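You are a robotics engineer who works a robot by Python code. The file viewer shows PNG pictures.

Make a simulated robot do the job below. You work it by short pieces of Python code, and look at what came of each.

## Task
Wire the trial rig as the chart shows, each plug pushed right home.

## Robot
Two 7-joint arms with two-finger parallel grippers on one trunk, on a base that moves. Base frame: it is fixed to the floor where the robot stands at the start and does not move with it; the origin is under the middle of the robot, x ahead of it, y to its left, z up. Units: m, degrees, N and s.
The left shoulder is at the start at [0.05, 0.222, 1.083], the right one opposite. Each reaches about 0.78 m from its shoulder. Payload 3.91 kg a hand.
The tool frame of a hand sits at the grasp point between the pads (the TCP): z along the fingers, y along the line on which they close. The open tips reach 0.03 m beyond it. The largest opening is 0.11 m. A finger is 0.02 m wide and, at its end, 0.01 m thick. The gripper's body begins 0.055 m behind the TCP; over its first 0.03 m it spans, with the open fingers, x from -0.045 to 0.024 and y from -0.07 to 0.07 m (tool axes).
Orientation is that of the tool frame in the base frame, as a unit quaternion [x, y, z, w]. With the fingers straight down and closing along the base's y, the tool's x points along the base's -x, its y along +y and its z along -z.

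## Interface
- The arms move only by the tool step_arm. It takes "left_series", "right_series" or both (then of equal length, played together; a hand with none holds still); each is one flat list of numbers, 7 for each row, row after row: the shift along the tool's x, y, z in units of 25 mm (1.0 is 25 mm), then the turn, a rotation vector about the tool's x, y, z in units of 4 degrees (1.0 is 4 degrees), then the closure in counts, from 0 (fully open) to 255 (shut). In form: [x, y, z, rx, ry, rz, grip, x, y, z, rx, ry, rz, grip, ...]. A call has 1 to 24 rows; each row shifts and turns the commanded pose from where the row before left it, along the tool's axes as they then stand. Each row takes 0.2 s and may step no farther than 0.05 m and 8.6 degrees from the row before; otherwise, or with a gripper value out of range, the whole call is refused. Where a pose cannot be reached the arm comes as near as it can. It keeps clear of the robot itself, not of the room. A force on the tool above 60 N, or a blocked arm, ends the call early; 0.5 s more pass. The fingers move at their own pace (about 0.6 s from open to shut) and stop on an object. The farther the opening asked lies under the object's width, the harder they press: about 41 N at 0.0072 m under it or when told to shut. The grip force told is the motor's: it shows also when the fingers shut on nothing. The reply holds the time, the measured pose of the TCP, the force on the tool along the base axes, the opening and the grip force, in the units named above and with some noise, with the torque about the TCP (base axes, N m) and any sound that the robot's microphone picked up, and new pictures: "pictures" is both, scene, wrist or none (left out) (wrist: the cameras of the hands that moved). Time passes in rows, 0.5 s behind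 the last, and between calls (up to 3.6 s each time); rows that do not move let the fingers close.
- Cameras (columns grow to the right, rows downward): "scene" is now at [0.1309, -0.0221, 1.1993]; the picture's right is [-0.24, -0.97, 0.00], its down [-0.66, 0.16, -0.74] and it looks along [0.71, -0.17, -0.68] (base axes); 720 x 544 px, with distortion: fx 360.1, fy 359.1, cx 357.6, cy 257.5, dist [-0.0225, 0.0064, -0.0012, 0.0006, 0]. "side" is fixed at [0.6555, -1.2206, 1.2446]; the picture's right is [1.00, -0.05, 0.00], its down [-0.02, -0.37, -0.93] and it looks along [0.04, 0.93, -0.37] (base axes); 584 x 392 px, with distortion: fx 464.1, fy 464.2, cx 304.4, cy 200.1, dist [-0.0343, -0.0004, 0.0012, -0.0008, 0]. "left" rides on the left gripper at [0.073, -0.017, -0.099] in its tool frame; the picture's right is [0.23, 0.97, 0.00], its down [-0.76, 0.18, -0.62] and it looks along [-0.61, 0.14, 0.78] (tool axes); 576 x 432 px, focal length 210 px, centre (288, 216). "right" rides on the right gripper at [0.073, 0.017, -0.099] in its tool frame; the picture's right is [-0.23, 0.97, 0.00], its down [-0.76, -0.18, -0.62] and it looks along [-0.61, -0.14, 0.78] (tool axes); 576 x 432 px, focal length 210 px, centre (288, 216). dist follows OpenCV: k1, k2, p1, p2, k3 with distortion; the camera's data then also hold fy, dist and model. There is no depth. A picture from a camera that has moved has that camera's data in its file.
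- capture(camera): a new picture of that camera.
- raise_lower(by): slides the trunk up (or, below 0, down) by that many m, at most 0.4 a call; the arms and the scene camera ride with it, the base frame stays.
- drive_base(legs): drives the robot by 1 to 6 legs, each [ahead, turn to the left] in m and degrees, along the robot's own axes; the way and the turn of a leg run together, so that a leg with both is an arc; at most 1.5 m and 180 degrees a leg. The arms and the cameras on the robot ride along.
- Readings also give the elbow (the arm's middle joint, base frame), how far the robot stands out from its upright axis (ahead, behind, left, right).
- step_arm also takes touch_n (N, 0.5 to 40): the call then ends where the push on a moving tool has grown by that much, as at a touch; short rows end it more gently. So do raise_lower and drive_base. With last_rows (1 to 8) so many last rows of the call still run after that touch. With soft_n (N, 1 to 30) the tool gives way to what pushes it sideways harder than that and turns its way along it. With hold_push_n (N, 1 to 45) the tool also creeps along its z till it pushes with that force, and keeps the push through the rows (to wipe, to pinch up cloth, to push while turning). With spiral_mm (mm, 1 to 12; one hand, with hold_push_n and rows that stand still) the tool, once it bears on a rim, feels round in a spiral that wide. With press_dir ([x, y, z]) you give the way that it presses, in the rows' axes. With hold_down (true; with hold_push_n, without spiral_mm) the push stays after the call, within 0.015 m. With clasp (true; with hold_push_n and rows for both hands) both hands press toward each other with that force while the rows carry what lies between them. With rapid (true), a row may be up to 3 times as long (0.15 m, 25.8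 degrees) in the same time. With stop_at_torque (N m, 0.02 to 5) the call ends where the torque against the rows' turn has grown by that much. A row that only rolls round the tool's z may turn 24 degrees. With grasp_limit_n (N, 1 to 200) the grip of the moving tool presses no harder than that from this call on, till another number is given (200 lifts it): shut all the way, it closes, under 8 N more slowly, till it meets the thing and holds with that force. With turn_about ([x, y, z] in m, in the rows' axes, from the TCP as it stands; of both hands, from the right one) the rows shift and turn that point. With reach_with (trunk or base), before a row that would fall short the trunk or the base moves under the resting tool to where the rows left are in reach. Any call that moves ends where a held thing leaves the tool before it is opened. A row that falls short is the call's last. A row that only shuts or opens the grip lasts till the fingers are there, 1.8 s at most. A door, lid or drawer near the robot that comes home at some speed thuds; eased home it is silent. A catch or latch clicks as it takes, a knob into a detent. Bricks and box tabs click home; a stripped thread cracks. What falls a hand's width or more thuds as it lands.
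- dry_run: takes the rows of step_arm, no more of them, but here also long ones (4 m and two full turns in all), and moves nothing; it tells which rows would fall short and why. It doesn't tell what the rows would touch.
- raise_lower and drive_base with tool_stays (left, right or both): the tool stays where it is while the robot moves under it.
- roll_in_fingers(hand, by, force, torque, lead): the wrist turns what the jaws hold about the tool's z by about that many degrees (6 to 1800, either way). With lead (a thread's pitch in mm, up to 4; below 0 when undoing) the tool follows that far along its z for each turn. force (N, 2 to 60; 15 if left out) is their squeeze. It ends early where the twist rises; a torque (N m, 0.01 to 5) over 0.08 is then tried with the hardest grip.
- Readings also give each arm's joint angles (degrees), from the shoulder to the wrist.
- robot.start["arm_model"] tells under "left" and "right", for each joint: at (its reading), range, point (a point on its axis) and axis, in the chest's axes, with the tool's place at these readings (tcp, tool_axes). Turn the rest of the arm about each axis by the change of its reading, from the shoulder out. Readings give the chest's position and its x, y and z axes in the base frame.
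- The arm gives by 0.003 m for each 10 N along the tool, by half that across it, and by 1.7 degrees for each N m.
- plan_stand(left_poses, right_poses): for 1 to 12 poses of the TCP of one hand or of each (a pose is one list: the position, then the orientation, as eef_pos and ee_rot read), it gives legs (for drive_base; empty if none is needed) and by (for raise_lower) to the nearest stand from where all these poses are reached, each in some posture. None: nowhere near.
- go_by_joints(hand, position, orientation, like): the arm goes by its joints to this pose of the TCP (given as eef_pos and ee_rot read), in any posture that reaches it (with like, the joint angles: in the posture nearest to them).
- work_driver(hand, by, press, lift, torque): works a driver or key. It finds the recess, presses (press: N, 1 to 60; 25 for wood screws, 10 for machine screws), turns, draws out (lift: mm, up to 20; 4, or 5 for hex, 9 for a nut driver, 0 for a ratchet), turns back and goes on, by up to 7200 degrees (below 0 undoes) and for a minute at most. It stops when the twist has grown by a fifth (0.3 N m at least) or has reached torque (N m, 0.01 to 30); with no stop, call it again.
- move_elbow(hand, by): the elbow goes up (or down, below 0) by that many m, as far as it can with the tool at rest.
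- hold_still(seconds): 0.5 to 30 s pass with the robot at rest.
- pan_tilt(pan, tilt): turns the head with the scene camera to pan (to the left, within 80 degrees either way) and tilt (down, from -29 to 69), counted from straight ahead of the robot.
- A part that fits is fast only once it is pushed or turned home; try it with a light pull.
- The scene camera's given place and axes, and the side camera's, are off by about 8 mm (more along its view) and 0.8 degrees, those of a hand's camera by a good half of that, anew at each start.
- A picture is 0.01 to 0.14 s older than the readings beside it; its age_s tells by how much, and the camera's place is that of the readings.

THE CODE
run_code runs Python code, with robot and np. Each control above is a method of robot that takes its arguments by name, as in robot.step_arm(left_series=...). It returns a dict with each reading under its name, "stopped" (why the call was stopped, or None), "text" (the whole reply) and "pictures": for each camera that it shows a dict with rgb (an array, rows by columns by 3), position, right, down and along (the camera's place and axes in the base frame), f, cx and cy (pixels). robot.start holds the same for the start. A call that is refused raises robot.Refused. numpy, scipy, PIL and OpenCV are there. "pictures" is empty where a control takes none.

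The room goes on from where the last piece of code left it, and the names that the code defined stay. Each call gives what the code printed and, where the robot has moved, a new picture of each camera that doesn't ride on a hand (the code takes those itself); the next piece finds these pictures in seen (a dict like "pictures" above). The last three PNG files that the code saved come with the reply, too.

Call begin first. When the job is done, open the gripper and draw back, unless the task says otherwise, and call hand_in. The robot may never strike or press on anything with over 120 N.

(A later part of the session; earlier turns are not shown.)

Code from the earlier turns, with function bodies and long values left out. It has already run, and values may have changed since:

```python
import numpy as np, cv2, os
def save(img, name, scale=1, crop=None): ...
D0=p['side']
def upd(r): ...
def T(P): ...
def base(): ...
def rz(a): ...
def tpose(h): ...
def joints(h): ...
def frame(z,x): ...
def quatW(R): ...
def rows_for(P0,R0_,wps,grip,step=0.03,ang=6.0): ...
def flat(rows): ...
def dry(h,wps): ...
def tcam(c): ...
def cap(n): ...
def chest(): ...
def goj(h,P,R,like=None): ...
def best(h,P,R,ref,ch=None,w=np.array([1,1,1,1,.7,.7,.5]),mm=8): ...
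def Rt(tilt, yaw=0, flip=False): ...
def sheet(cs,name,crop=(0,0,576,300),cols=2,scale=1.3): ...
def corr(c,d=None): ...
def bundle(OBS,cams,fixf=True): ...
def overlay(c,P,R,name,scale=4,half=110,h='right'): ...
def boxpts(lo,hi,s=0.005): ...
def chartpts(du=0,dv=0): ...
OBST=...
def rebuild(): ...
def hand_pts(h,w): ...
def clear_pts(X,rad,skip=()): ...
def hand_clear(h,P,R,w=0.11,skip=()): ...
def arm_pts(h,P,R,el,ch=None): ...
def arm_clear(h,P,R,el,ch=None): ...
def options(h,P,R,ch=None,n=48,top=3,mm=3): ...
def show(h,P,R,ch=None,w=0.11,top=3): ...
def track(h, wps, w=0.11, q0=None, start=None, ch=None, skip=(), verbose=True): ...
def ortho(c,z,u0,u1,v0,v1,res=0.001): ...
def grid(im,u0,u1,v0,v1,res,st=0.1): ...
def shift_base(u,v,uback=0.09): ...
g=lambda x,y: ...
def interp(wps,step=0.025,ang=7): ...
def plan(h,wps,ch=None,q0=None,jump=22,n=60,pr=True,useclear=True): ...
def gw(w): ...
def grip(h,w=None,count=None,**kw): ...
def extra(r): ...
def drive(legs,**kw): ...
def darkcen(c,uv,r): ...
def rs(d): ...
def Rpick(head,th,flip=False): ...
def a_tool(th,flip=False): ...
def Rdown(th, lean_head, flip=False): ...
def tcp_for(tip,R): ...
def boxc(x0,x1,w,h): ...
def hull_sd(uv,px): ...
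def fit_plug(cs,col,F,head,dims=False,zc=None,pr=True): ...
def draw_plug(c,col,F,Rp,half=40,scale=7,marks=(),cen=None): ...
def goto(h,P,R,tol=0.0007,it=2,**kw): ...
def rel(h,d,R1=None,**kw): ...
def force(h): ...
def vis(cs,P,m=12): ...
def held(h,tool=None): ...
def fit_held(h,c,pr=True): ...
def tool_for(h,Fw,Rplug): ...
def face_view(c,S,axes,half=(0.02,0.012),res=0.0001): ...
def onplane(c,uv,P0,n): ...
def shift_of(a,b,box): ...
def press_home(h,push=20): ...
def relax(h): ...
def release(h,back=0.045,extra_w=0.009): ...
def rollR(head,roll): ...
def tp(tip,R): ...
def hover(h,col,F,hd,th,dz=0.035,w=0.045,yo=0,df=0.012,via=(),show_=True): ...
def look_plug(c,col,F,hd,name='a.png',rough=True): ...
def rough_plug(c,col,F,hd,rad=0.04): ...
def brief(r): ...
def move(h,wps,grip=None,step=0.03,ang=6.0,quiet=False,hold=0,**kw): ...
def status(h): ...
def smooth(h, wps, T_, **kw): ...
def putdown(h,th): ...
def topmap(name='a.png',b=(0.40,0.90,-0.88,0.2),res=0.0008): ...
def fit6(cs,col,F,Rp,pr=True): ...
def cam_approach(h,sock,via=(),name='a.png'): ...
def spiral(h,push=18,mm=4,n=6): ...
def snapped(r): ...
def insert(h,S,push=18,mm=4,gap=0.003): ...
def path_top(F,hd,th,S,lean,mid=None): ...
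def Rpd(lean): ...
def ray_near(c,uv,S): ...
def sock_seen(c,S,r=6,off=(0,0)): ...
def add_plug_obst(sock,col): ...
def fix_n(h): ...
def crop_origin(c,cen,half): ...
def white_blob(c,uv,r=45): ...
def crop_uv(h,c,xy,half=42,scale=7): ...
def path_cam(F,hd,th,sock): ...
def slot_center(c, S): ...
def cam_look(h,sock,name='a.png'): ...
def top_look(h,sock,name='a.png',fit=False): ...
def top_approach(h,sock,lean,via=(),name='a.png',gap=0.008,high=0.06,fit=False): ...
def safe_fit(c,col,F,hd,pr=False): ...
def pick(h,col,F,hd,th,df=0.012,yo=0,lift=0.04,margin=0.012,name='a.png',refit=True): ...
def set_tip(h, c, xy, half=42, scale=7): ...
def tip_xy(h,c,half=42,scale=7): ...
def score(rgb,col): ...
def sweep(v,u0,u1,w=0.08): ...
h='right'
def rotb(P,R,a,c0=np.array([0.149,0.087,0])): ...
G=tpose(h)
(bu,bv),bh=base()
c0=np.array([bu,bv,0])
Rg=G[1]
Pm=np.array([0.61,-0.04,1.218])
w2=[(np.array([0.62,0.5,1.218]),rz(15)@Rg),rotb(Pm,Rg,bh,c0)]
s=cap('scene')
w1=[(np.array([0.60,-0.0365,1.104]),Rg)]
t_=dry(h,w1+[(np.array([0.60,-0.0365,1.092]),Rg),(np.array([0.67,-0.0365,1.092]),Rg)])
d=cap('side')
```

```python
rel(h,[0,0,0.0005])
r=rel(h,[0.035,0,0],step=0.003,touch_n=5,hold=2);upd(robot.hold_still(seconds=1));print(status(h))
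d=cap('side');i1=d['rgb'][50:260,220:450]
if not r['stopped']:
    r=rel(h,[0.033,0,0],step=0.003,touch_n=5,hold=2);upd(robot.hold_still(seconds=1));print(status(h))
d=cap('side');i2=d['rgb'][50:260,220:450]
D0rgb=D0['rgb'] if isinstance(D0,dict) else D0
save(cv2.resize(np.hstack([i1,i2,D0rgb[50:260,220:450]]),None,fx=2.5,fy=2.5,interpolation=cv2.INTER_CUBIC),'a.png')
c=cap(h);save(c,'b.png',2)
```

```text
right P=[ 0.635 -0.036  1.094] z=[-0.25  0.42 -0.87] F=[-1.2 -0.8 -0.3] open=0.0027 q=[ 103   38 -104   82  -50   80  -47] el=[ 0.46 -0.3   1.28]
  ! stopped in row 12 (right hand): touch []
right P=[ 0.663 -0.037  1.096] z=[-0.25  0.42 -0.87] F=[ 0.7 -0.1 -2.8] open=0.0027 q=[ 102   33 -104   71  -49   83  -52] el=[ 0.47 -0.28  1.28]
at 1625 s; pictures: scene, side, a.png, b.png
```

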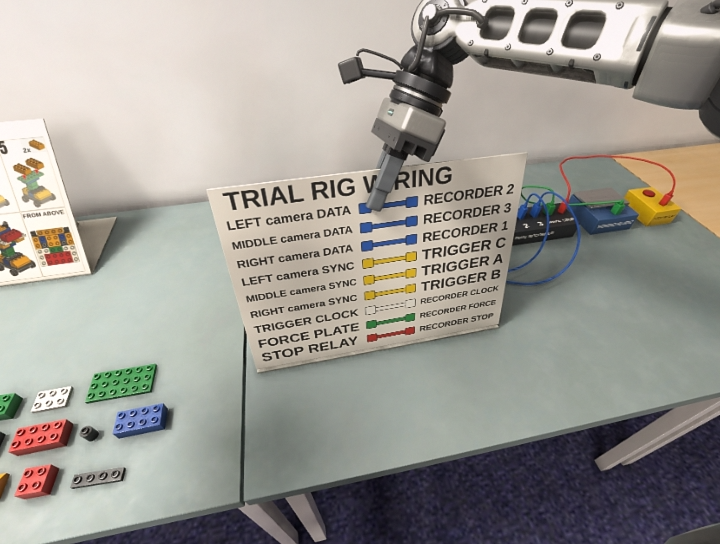

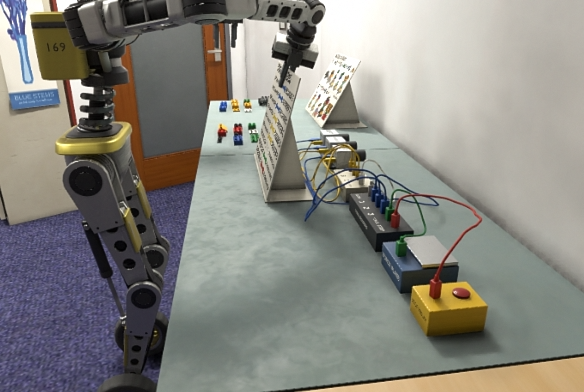

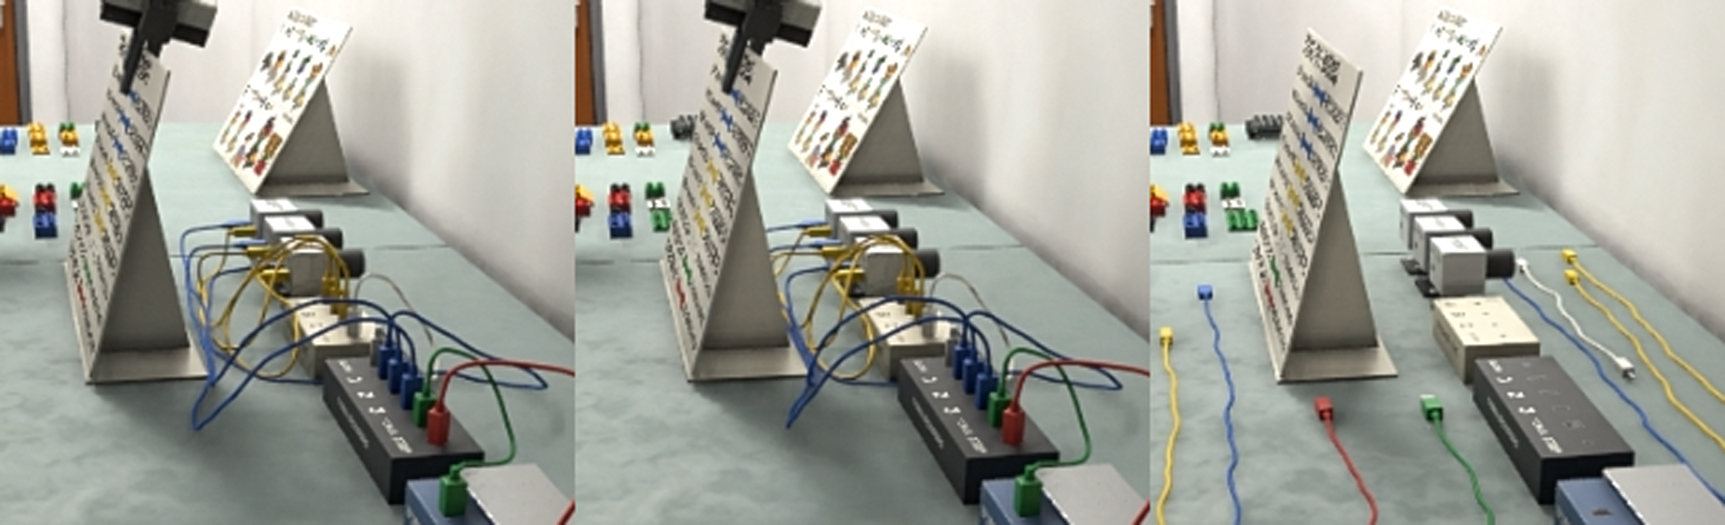

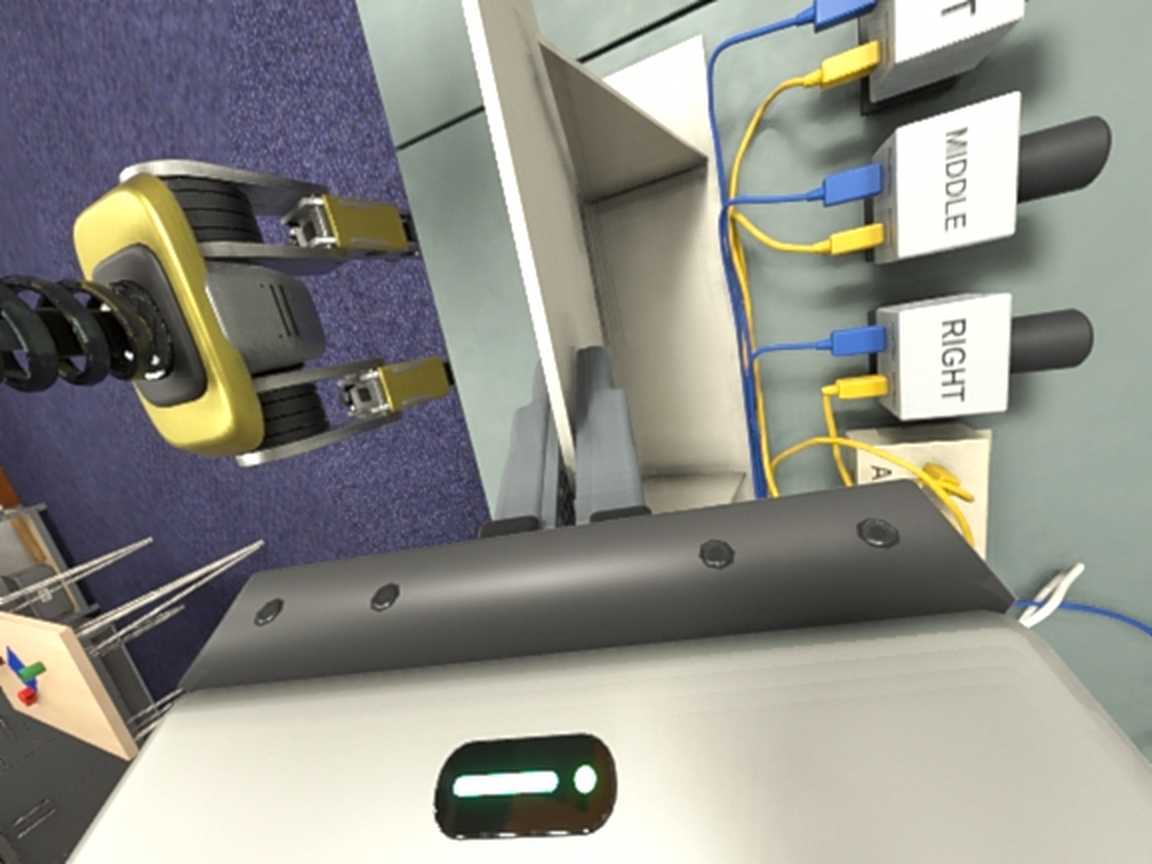

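```python
for i in range(5):
    upd(robot.hold_still(seconds=1));f_=force(h);print(tpose(h)[0],f_.round(1))
    if f_[2]>-0.6: break
    rel(h,[0,0,-0.0013],step=0.001)
grip(h,0.02);grip(h,0.06)
P,R=tpose(h);move(h,[(P-0.095*R[:,2],None)],step=0.01,touch_n=5,hold=1)
d1=cap('side');upd(robot.hold_still(seconds=20));d2=cap('side')
save(cv2.resize(np.hstack([d1['rgb'][50:260,220:450],d2['rgb'][50:260,220:450],D0rgb[50:260,220:450]]),None,fx=2.5,fy=2.5,interpolation=cv2.INTER_CUBIC),'a.png')
c=cap(h);save(c,'b.png',2)
```

```text
[ 0.6632 -0.0367  1.0957] [-1.1  0.8 -2. ]
[ 0.6628 -0.0371  1.0956] [-0.8  0.1  2.8]
grip right 0.0198 0.0 [-0.1 -0.6  0.6]
grip right 0.06 0.1 [-0.6  0.5 -0.4]
right P=[ 0.686 -0.077  1.175] z=[-0.25  0.42 -0.87] F=[-0.7  0.5  0.3] open=0.06 q=[ 107   31 -101   58  -47   97  -56] el=[ 0.47 -0.27  1.31]
at 1654 s; pictures: scene, side, a.png, b.png
```

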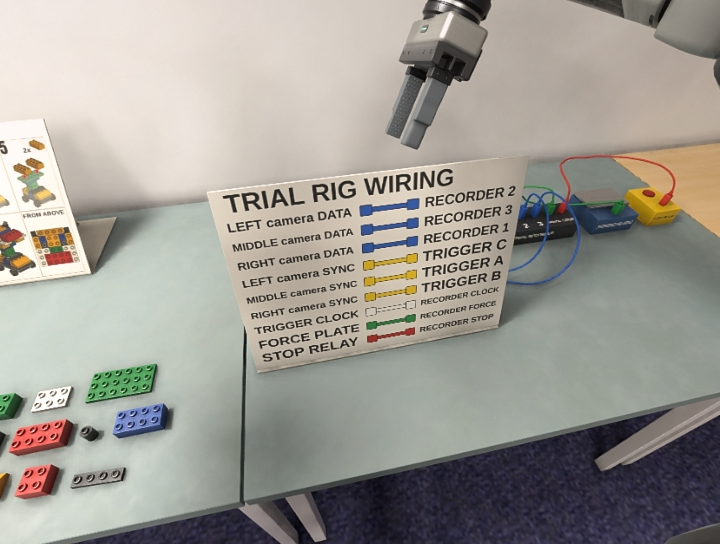

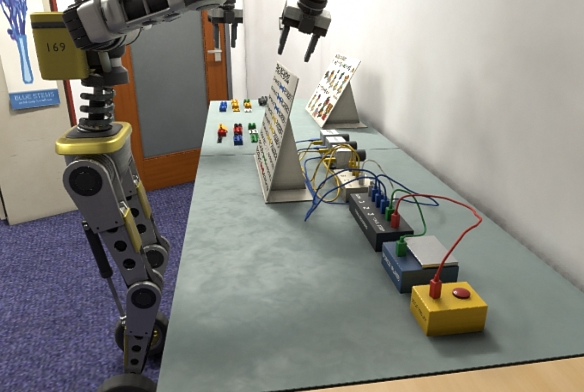

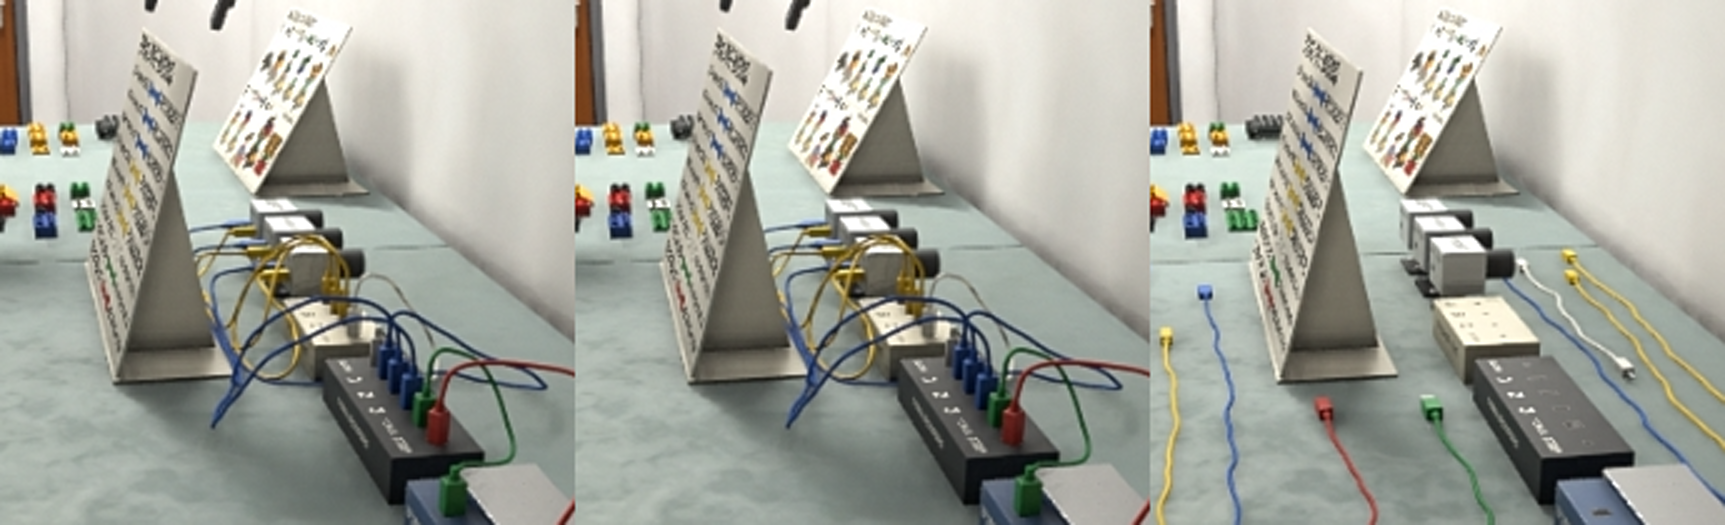

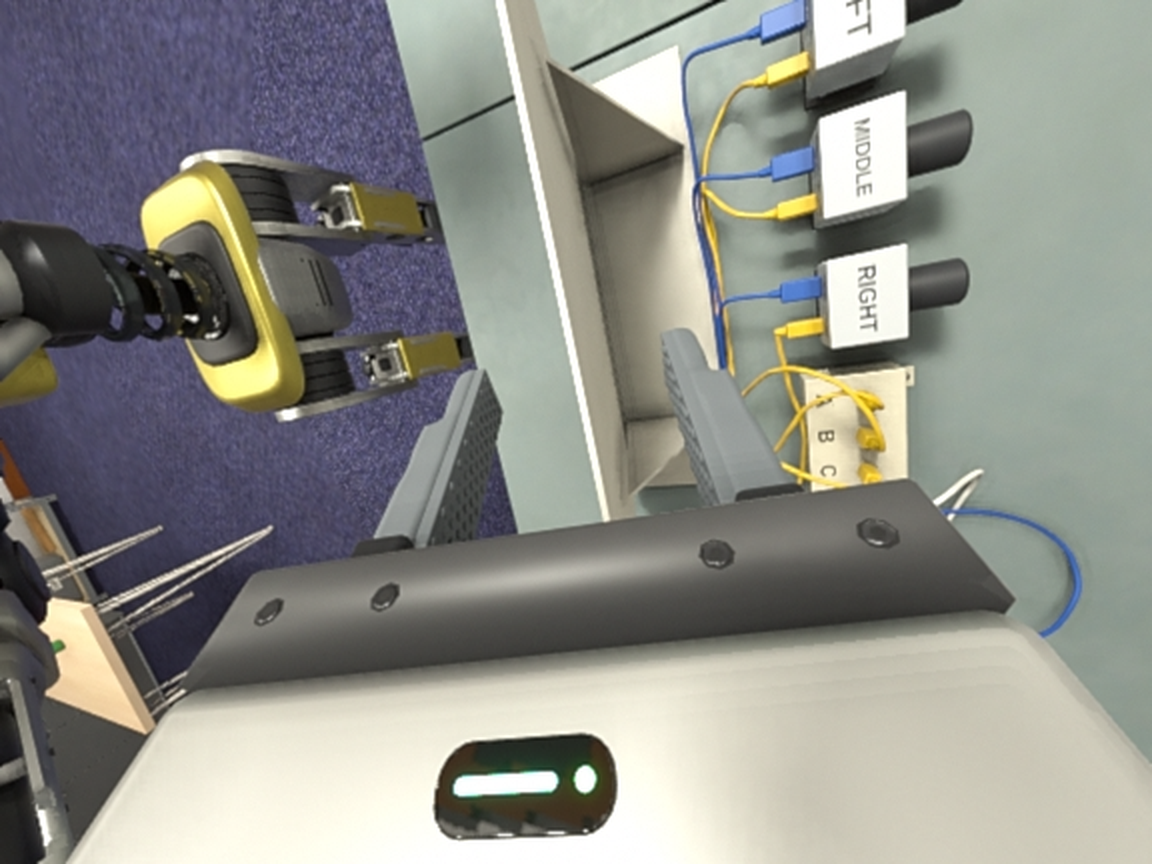

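```python
OBST['chart']=chartpts(-0.015,0);rebuild()
(bu,bv),bh=base()
w_=[(np.array([0.66,-0.10,1.24]),Rg),(np.array([bu+0.42,bv-0.22,1.24]),Rg)]
t_=dry(h,w_);print(t_);assert t_.startswith('every')
move(h,w_,step=0.02)
shift_base(0.235,-0.36)
r=upd(robot.pan_tilt(pan=0,tilt=48))
print(status(h),status('left'))
s=cap('scene');save(s,'a.png',2)
```

```text
every row is in reach
right P=[ 0.577 -0.142  1.243] z=[-0.24  0.42 -0.88] F=[ 0.2 -0.1 -0.3] open=0.06 q=[120  54 -98  86 -44 102 -44] el=[ 0.39 -0.37  1.32]
drive None [] (array([0.0914, 0.0762]), 1.5999999999999996) [0.511, 0.293, 0.556, 0.514]
drive None [] (array([ 0.1029, -0.3667]), -89.4) [0.512, 0.293, 0.556, 0.514]
drive None [] (array([ 0.0997, -0.3663]), -0.5) [0.513, 0.293, 0.555, 0.514]
drive None [] (array([ 0.2352, -0.3718]), 0.2999999999999998) [0.514, 0.293, 0.556, 0.514]
right P=[ 0.653 -0.598  1.242] z=[-0.23  0.42 -0.87] F=[-0.3 -0.4  0.2] open=0.06 q=[119  54 -98  86 -44 102 -44] el=[ 0.46 -0.81  1.32] left P=[ 0.594 -0.031  1.171] z=[-0.07  0.16 -0.99] F=[ 0.  -0.5 -0.2] open=0.0503 q=[ 111   69  -88  113  102 -115  -25] el=[0.4  0.13 1.28]
at 1671 s; pictures: scene, side, a.png
```

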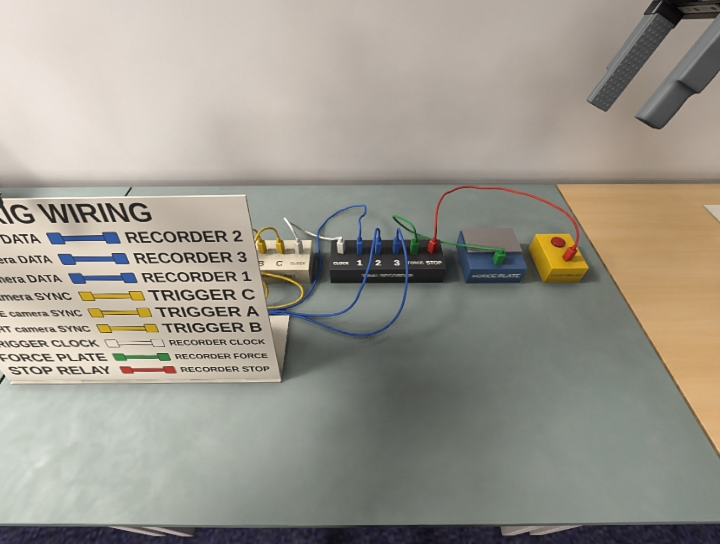

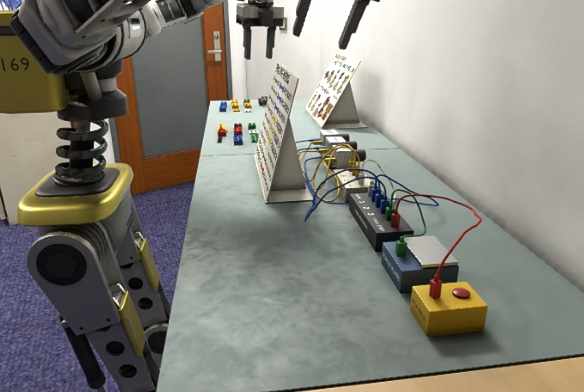

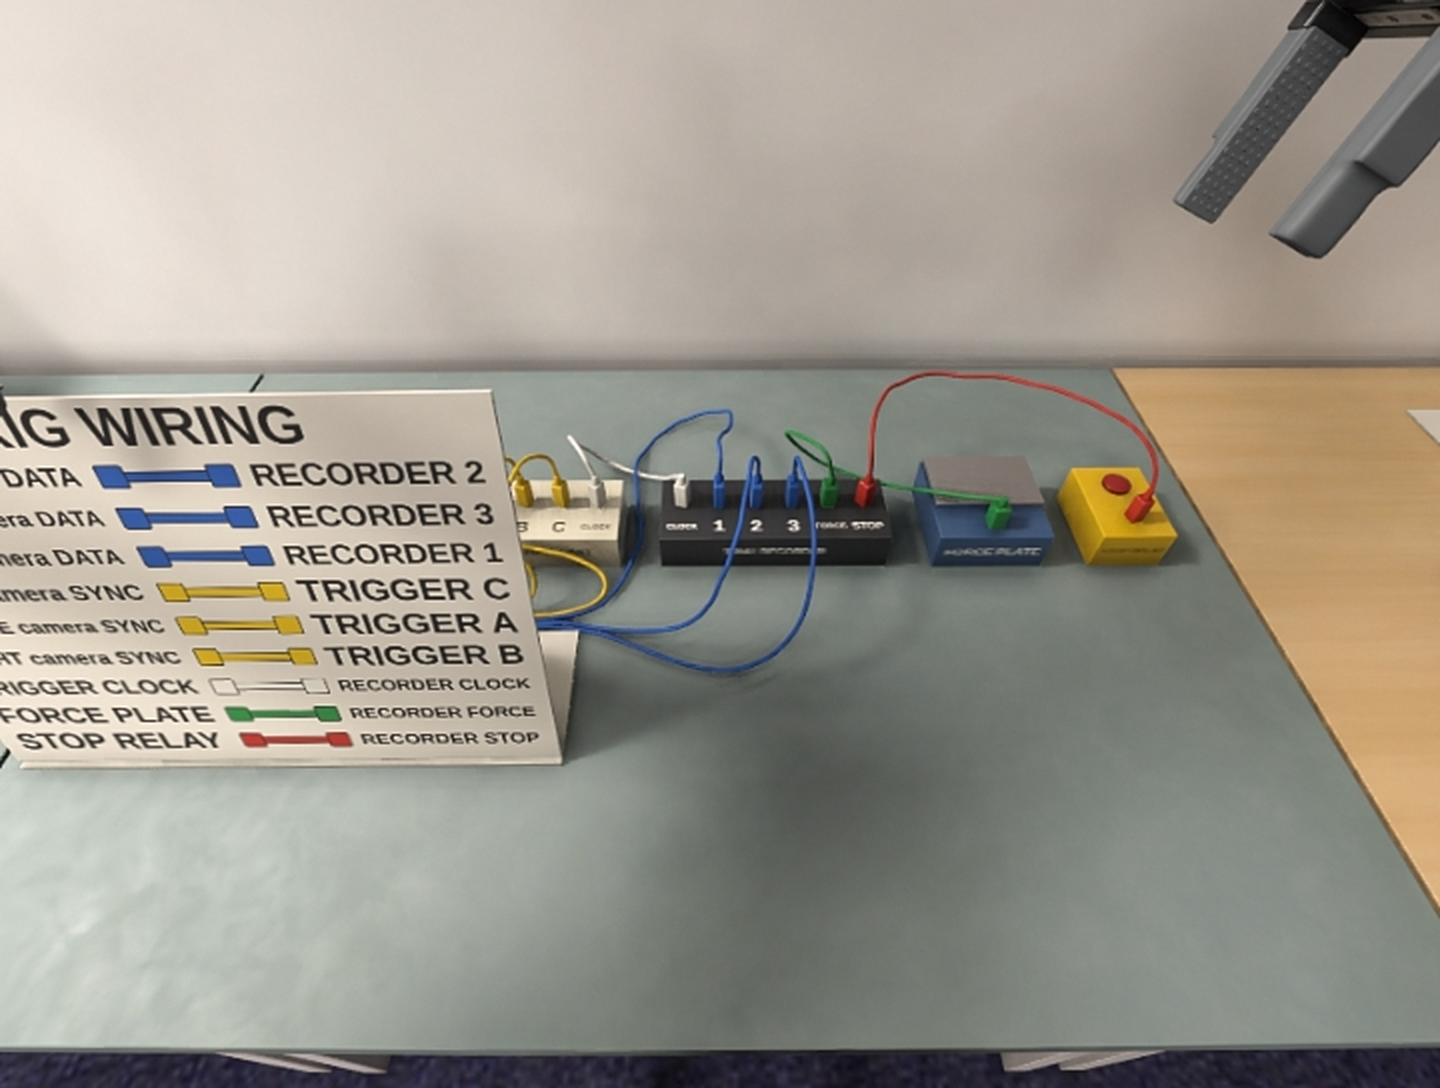

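```python
w_=[(np.array([0.53,0.0,1.22]),None)]
t_=dry('left',w_);print(t_)
if t_.startswith('every'): move('left',w_,grip=gw(0.08),step=0.02)
Rv=Rdown(50,30)
P1=np.array([0.68,-0.62,1.12]);b_=best(h,P1,Rv,np.array([80,70,-85,110,80,-45,7]));print(b_)
goj(h,P1,Rv,like=b_[0])
w_=[tp([0.745,-0.545,0.895],Rv)]
tr=track(h,w_,w=0.03);t_=dry(h,w_);print(t_);assert tr and tr[0][0]>0.015 and t_.startswith('every')
move(h,w_,grip=gw(0.03),step=0.02,hold=2)
c=cap(h);save(c,'a.png',2.5)
save(cv2.resize(c['rgb'][90:230,260:576],None,fx=5,fy=5,interpolation=cv2.INTER_CUBIC),'b.png')
```

```text
every row is in reach
left P=[ 0.531 -0.     1.221] z=[-0.07  0.16 -0.99] F=[-0.5 -0.2  0.9] open=0.0802 q=[ 163   74 -133  119  114 -116  -30] el=[0.33 0.14 1.32]
(array([ 82.627 ,  78.6695, -74.1293, 125.9798,  80.9186, -59.8268,  20.2829]), array([ 0.3673, -0.8782,  1.225 ]), np.float64(18.020184976020587))
goj None [] right P=[ 0.68  -0.62   1.119] z=[ 0.56  0.32 -0.77] F=[-0.5  0.6  0.1] open=0.06 q=[ 89  79 -79 126  83 -60  20] el=[ 0.37 -0.88  1.22]
  track hand 0.025 fp arm 0.205 table margin 18 jump 7 q [ 56.  57. -80. 110.  45. -43.  34.]
every row is in reach
right P=[ 0.73  -0.557  0.917] z=[ 0.56  0.32 -0.77] F=[0.1 0.5 0.2] open=0.0298 q=[ 64  58 -91 108  44 -38  39] el=[ 0.45 -0.83  1.15]
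at 1680 s; pictures: scene, side, a.png, b.png
```

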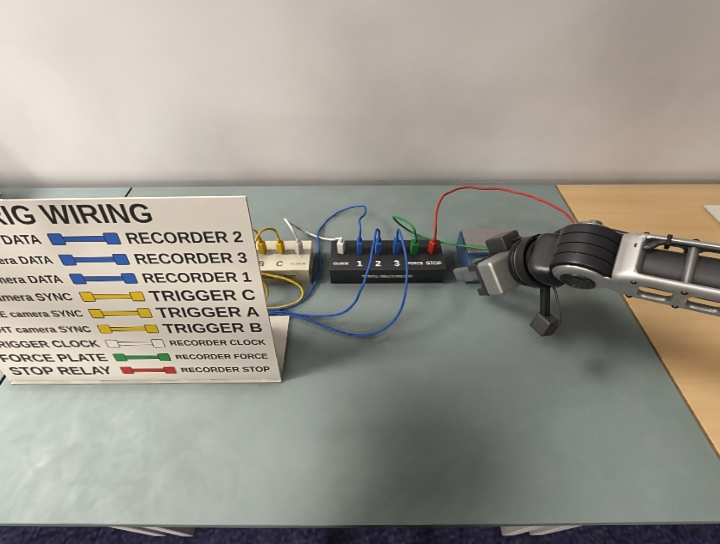

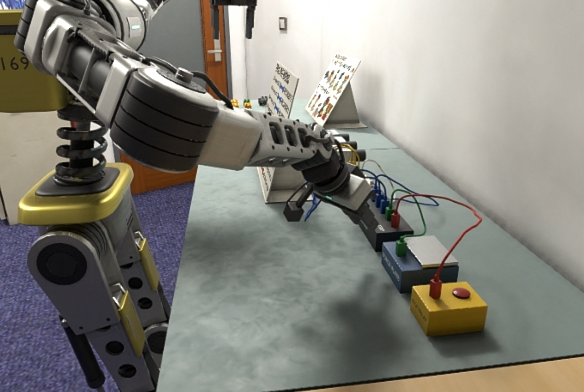

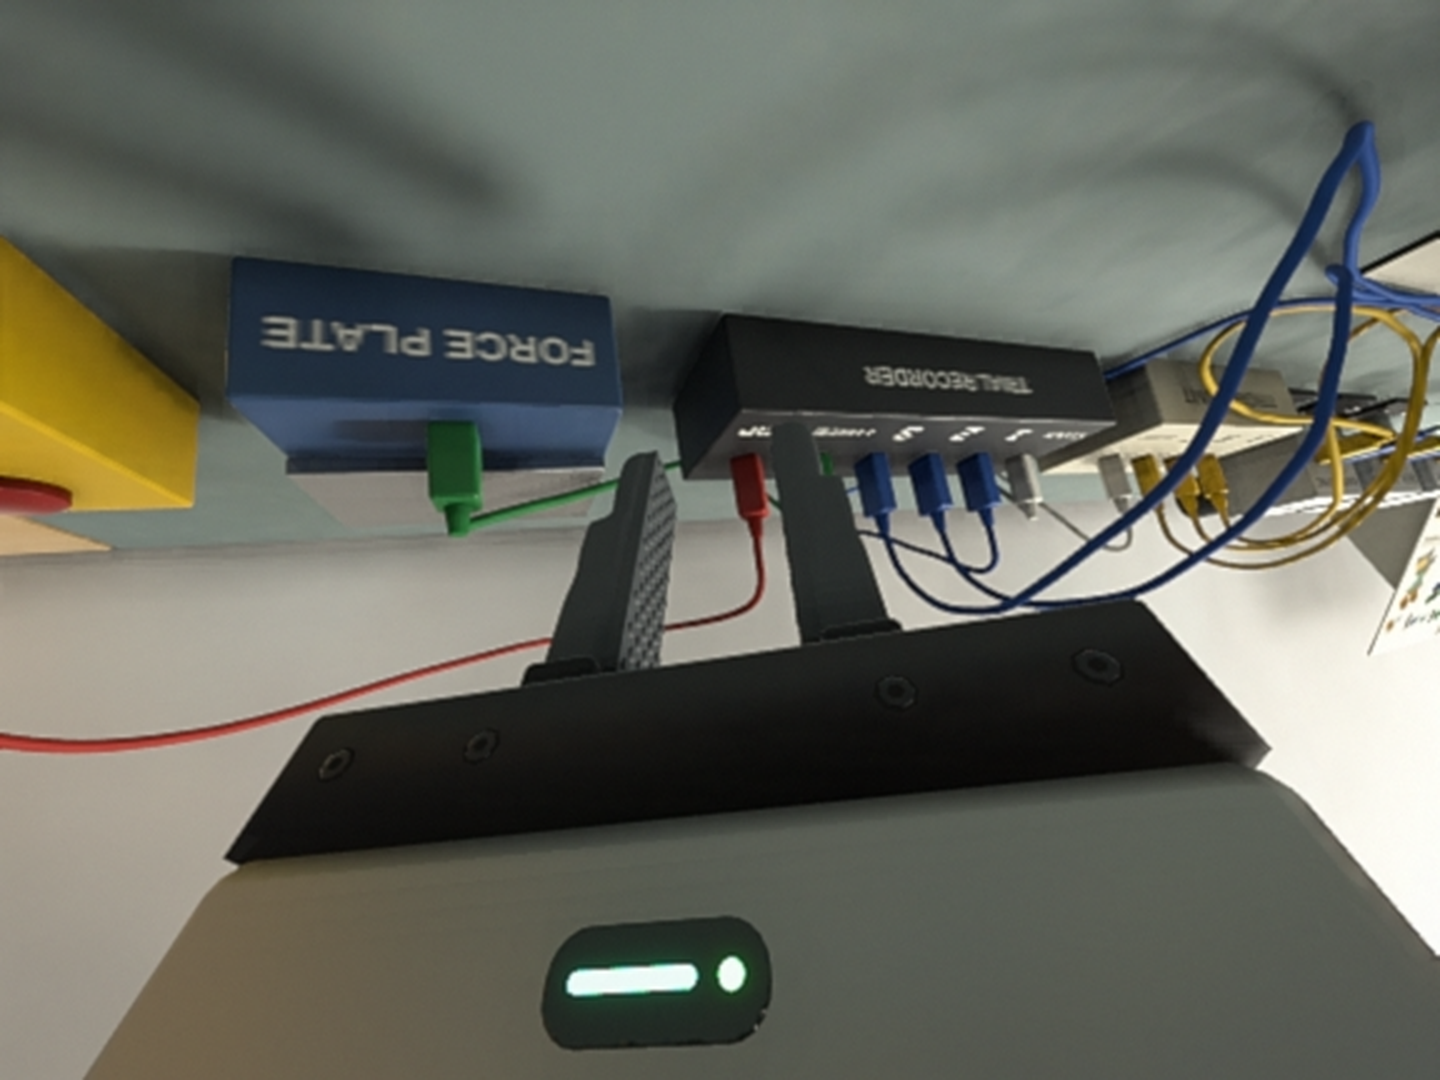

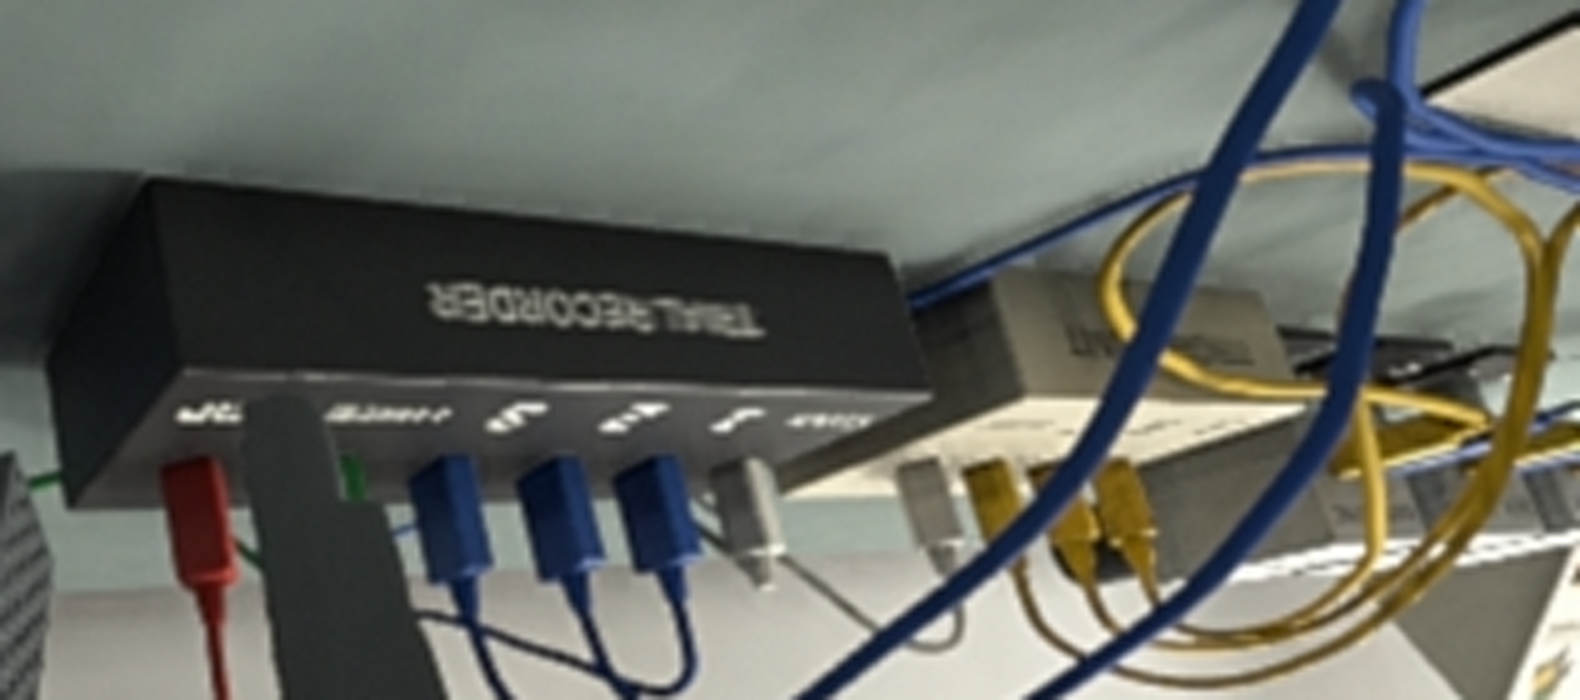

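```python
P,R=tpose(h)
w_=[(P-0.06*R[:,2],R),(np.array([0.62,-0.66,1.12]),R)]
t_=dry(h,w_);print(t_);assert t_.startswith('every')
move(h,w_,step=0.02);grip(h,count=0);grip('left',count=0)
drive([[-0.2,0]])
upd(robot.hold_still(seconds=5))
r=upd(robot.pan_tilt(pan=5,tilt=38))
print(status(h),status('left'))
s=cap('scene');save(s,'a.png',2)
d=cap('side');save(cv2.resize(np.hstack([d['rgb'][40:360,190:560],D0rgb[40:360,190:560]]),None,fx=2.2,fy=2.2,interpolation=cv2.INTER_CUBIC),'b.png')
```

```text
every row is in reach
right P=[ 0.619 -0.657  1.123] z=[ 0.56  0.32 -0.76] F=[ 0.  -0.7 -0.1] open=0.0298 q=[ 82  95 -74 135  89 -56  12] el=[ 0.28 -0.89  1.24]
grip right 0.1099 0.0 [-0.5  0.8 -0.6]
grip left 0.1101 0.0 [0.7 0.1 0.4]
drive None [] (array([ 0.0375, -0.3673]), 0.40000000000000036) [0.434, 0.293, 0.573, 0.584]
right P=[ 0.42  -0.655  1.123] z=[ 0.56  0.33 -0.76] F=[-0.3 -0.1 -0.8] open=0.1099 q=[ 82  96 -74 135  89 -56  12] el=[ 0.08 -0.89  1.23] left P=[ 0.327 -0.     1.221] z=[-0.07  0.16 -0.98] F=[0.7 0.6 0. ] open=0.1101 q=[ 164   74 -135  119  114 -115  -30] el=[0.12 0.14 1.32]
at 1692 s; pictures: scene, side, a.png, b.png
```

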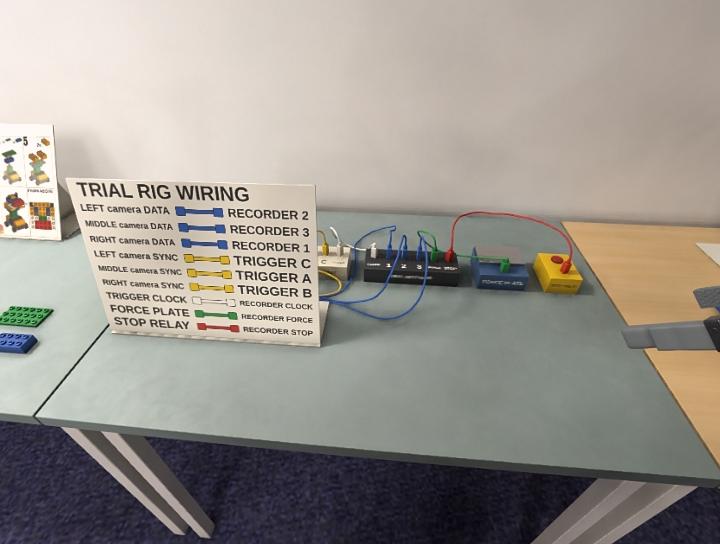

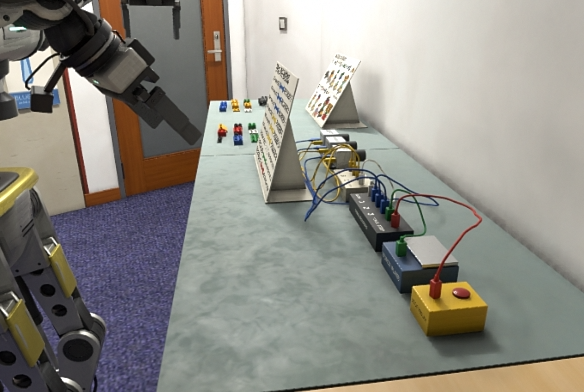

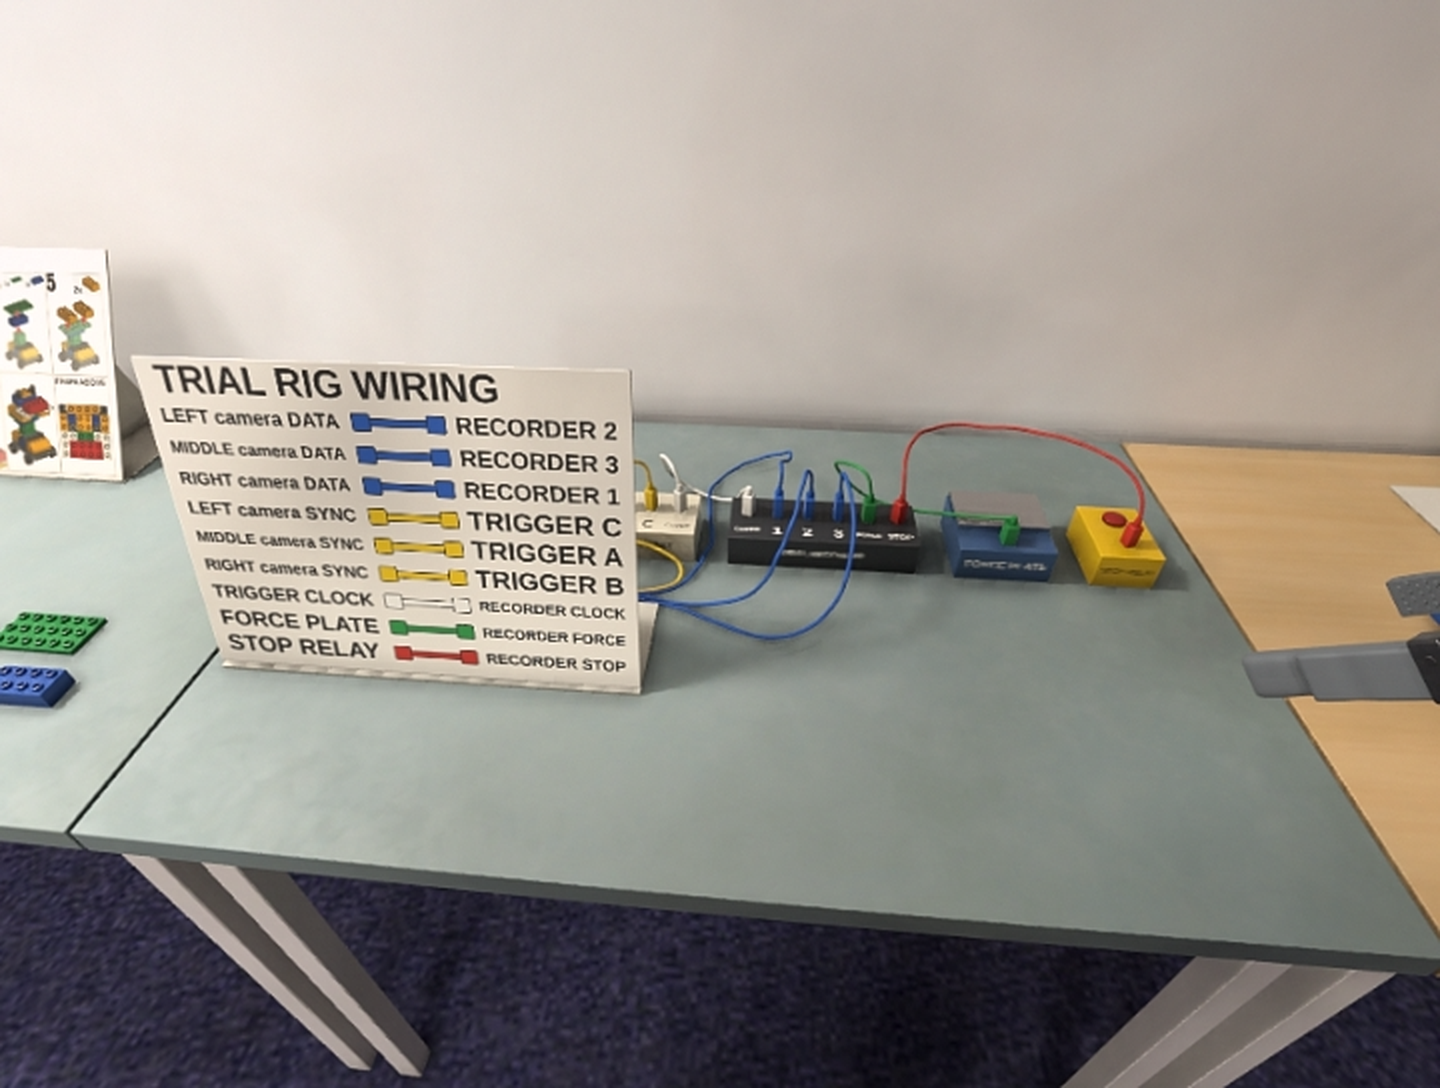

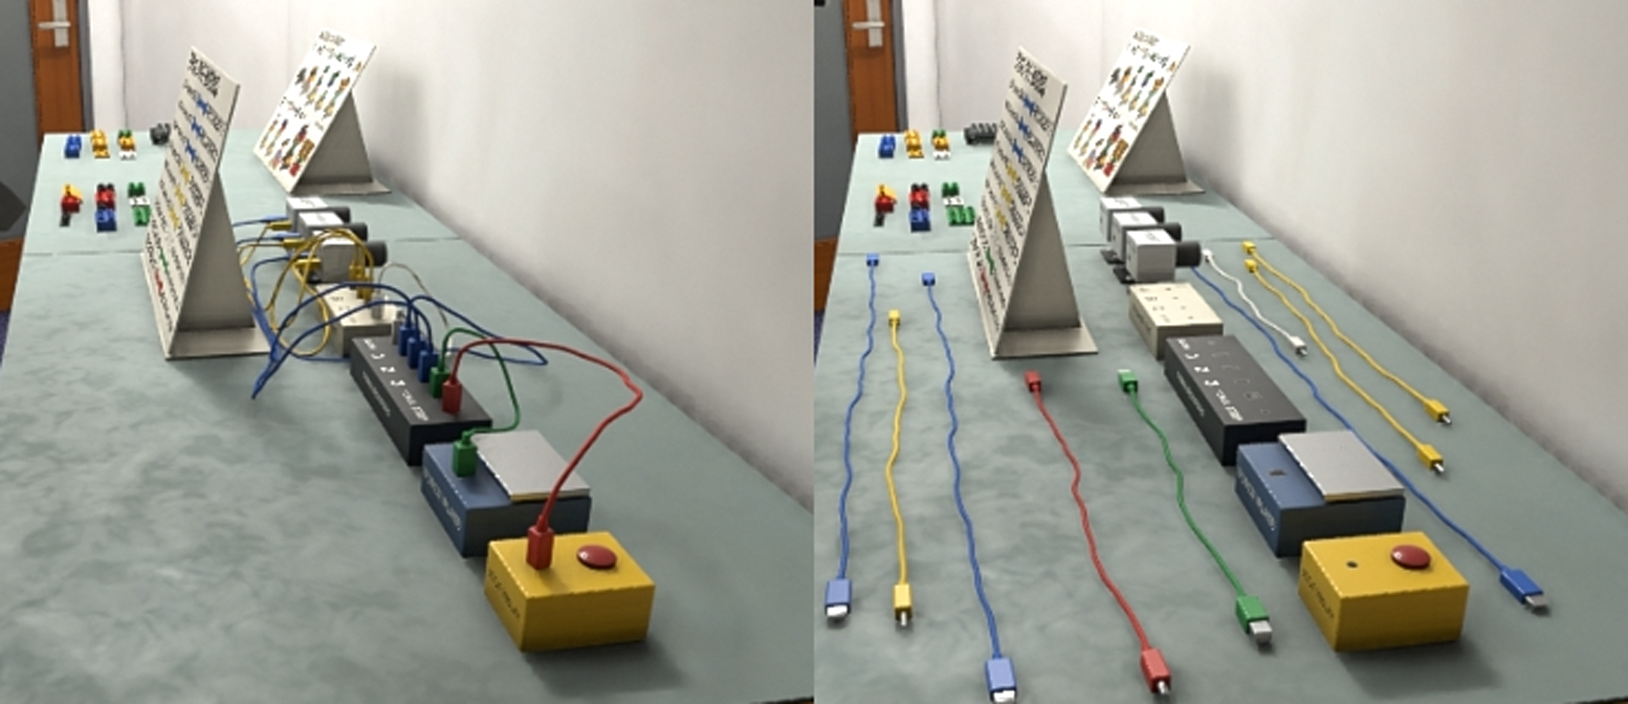

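Request:
hand_in()

```text
Handed in.
```

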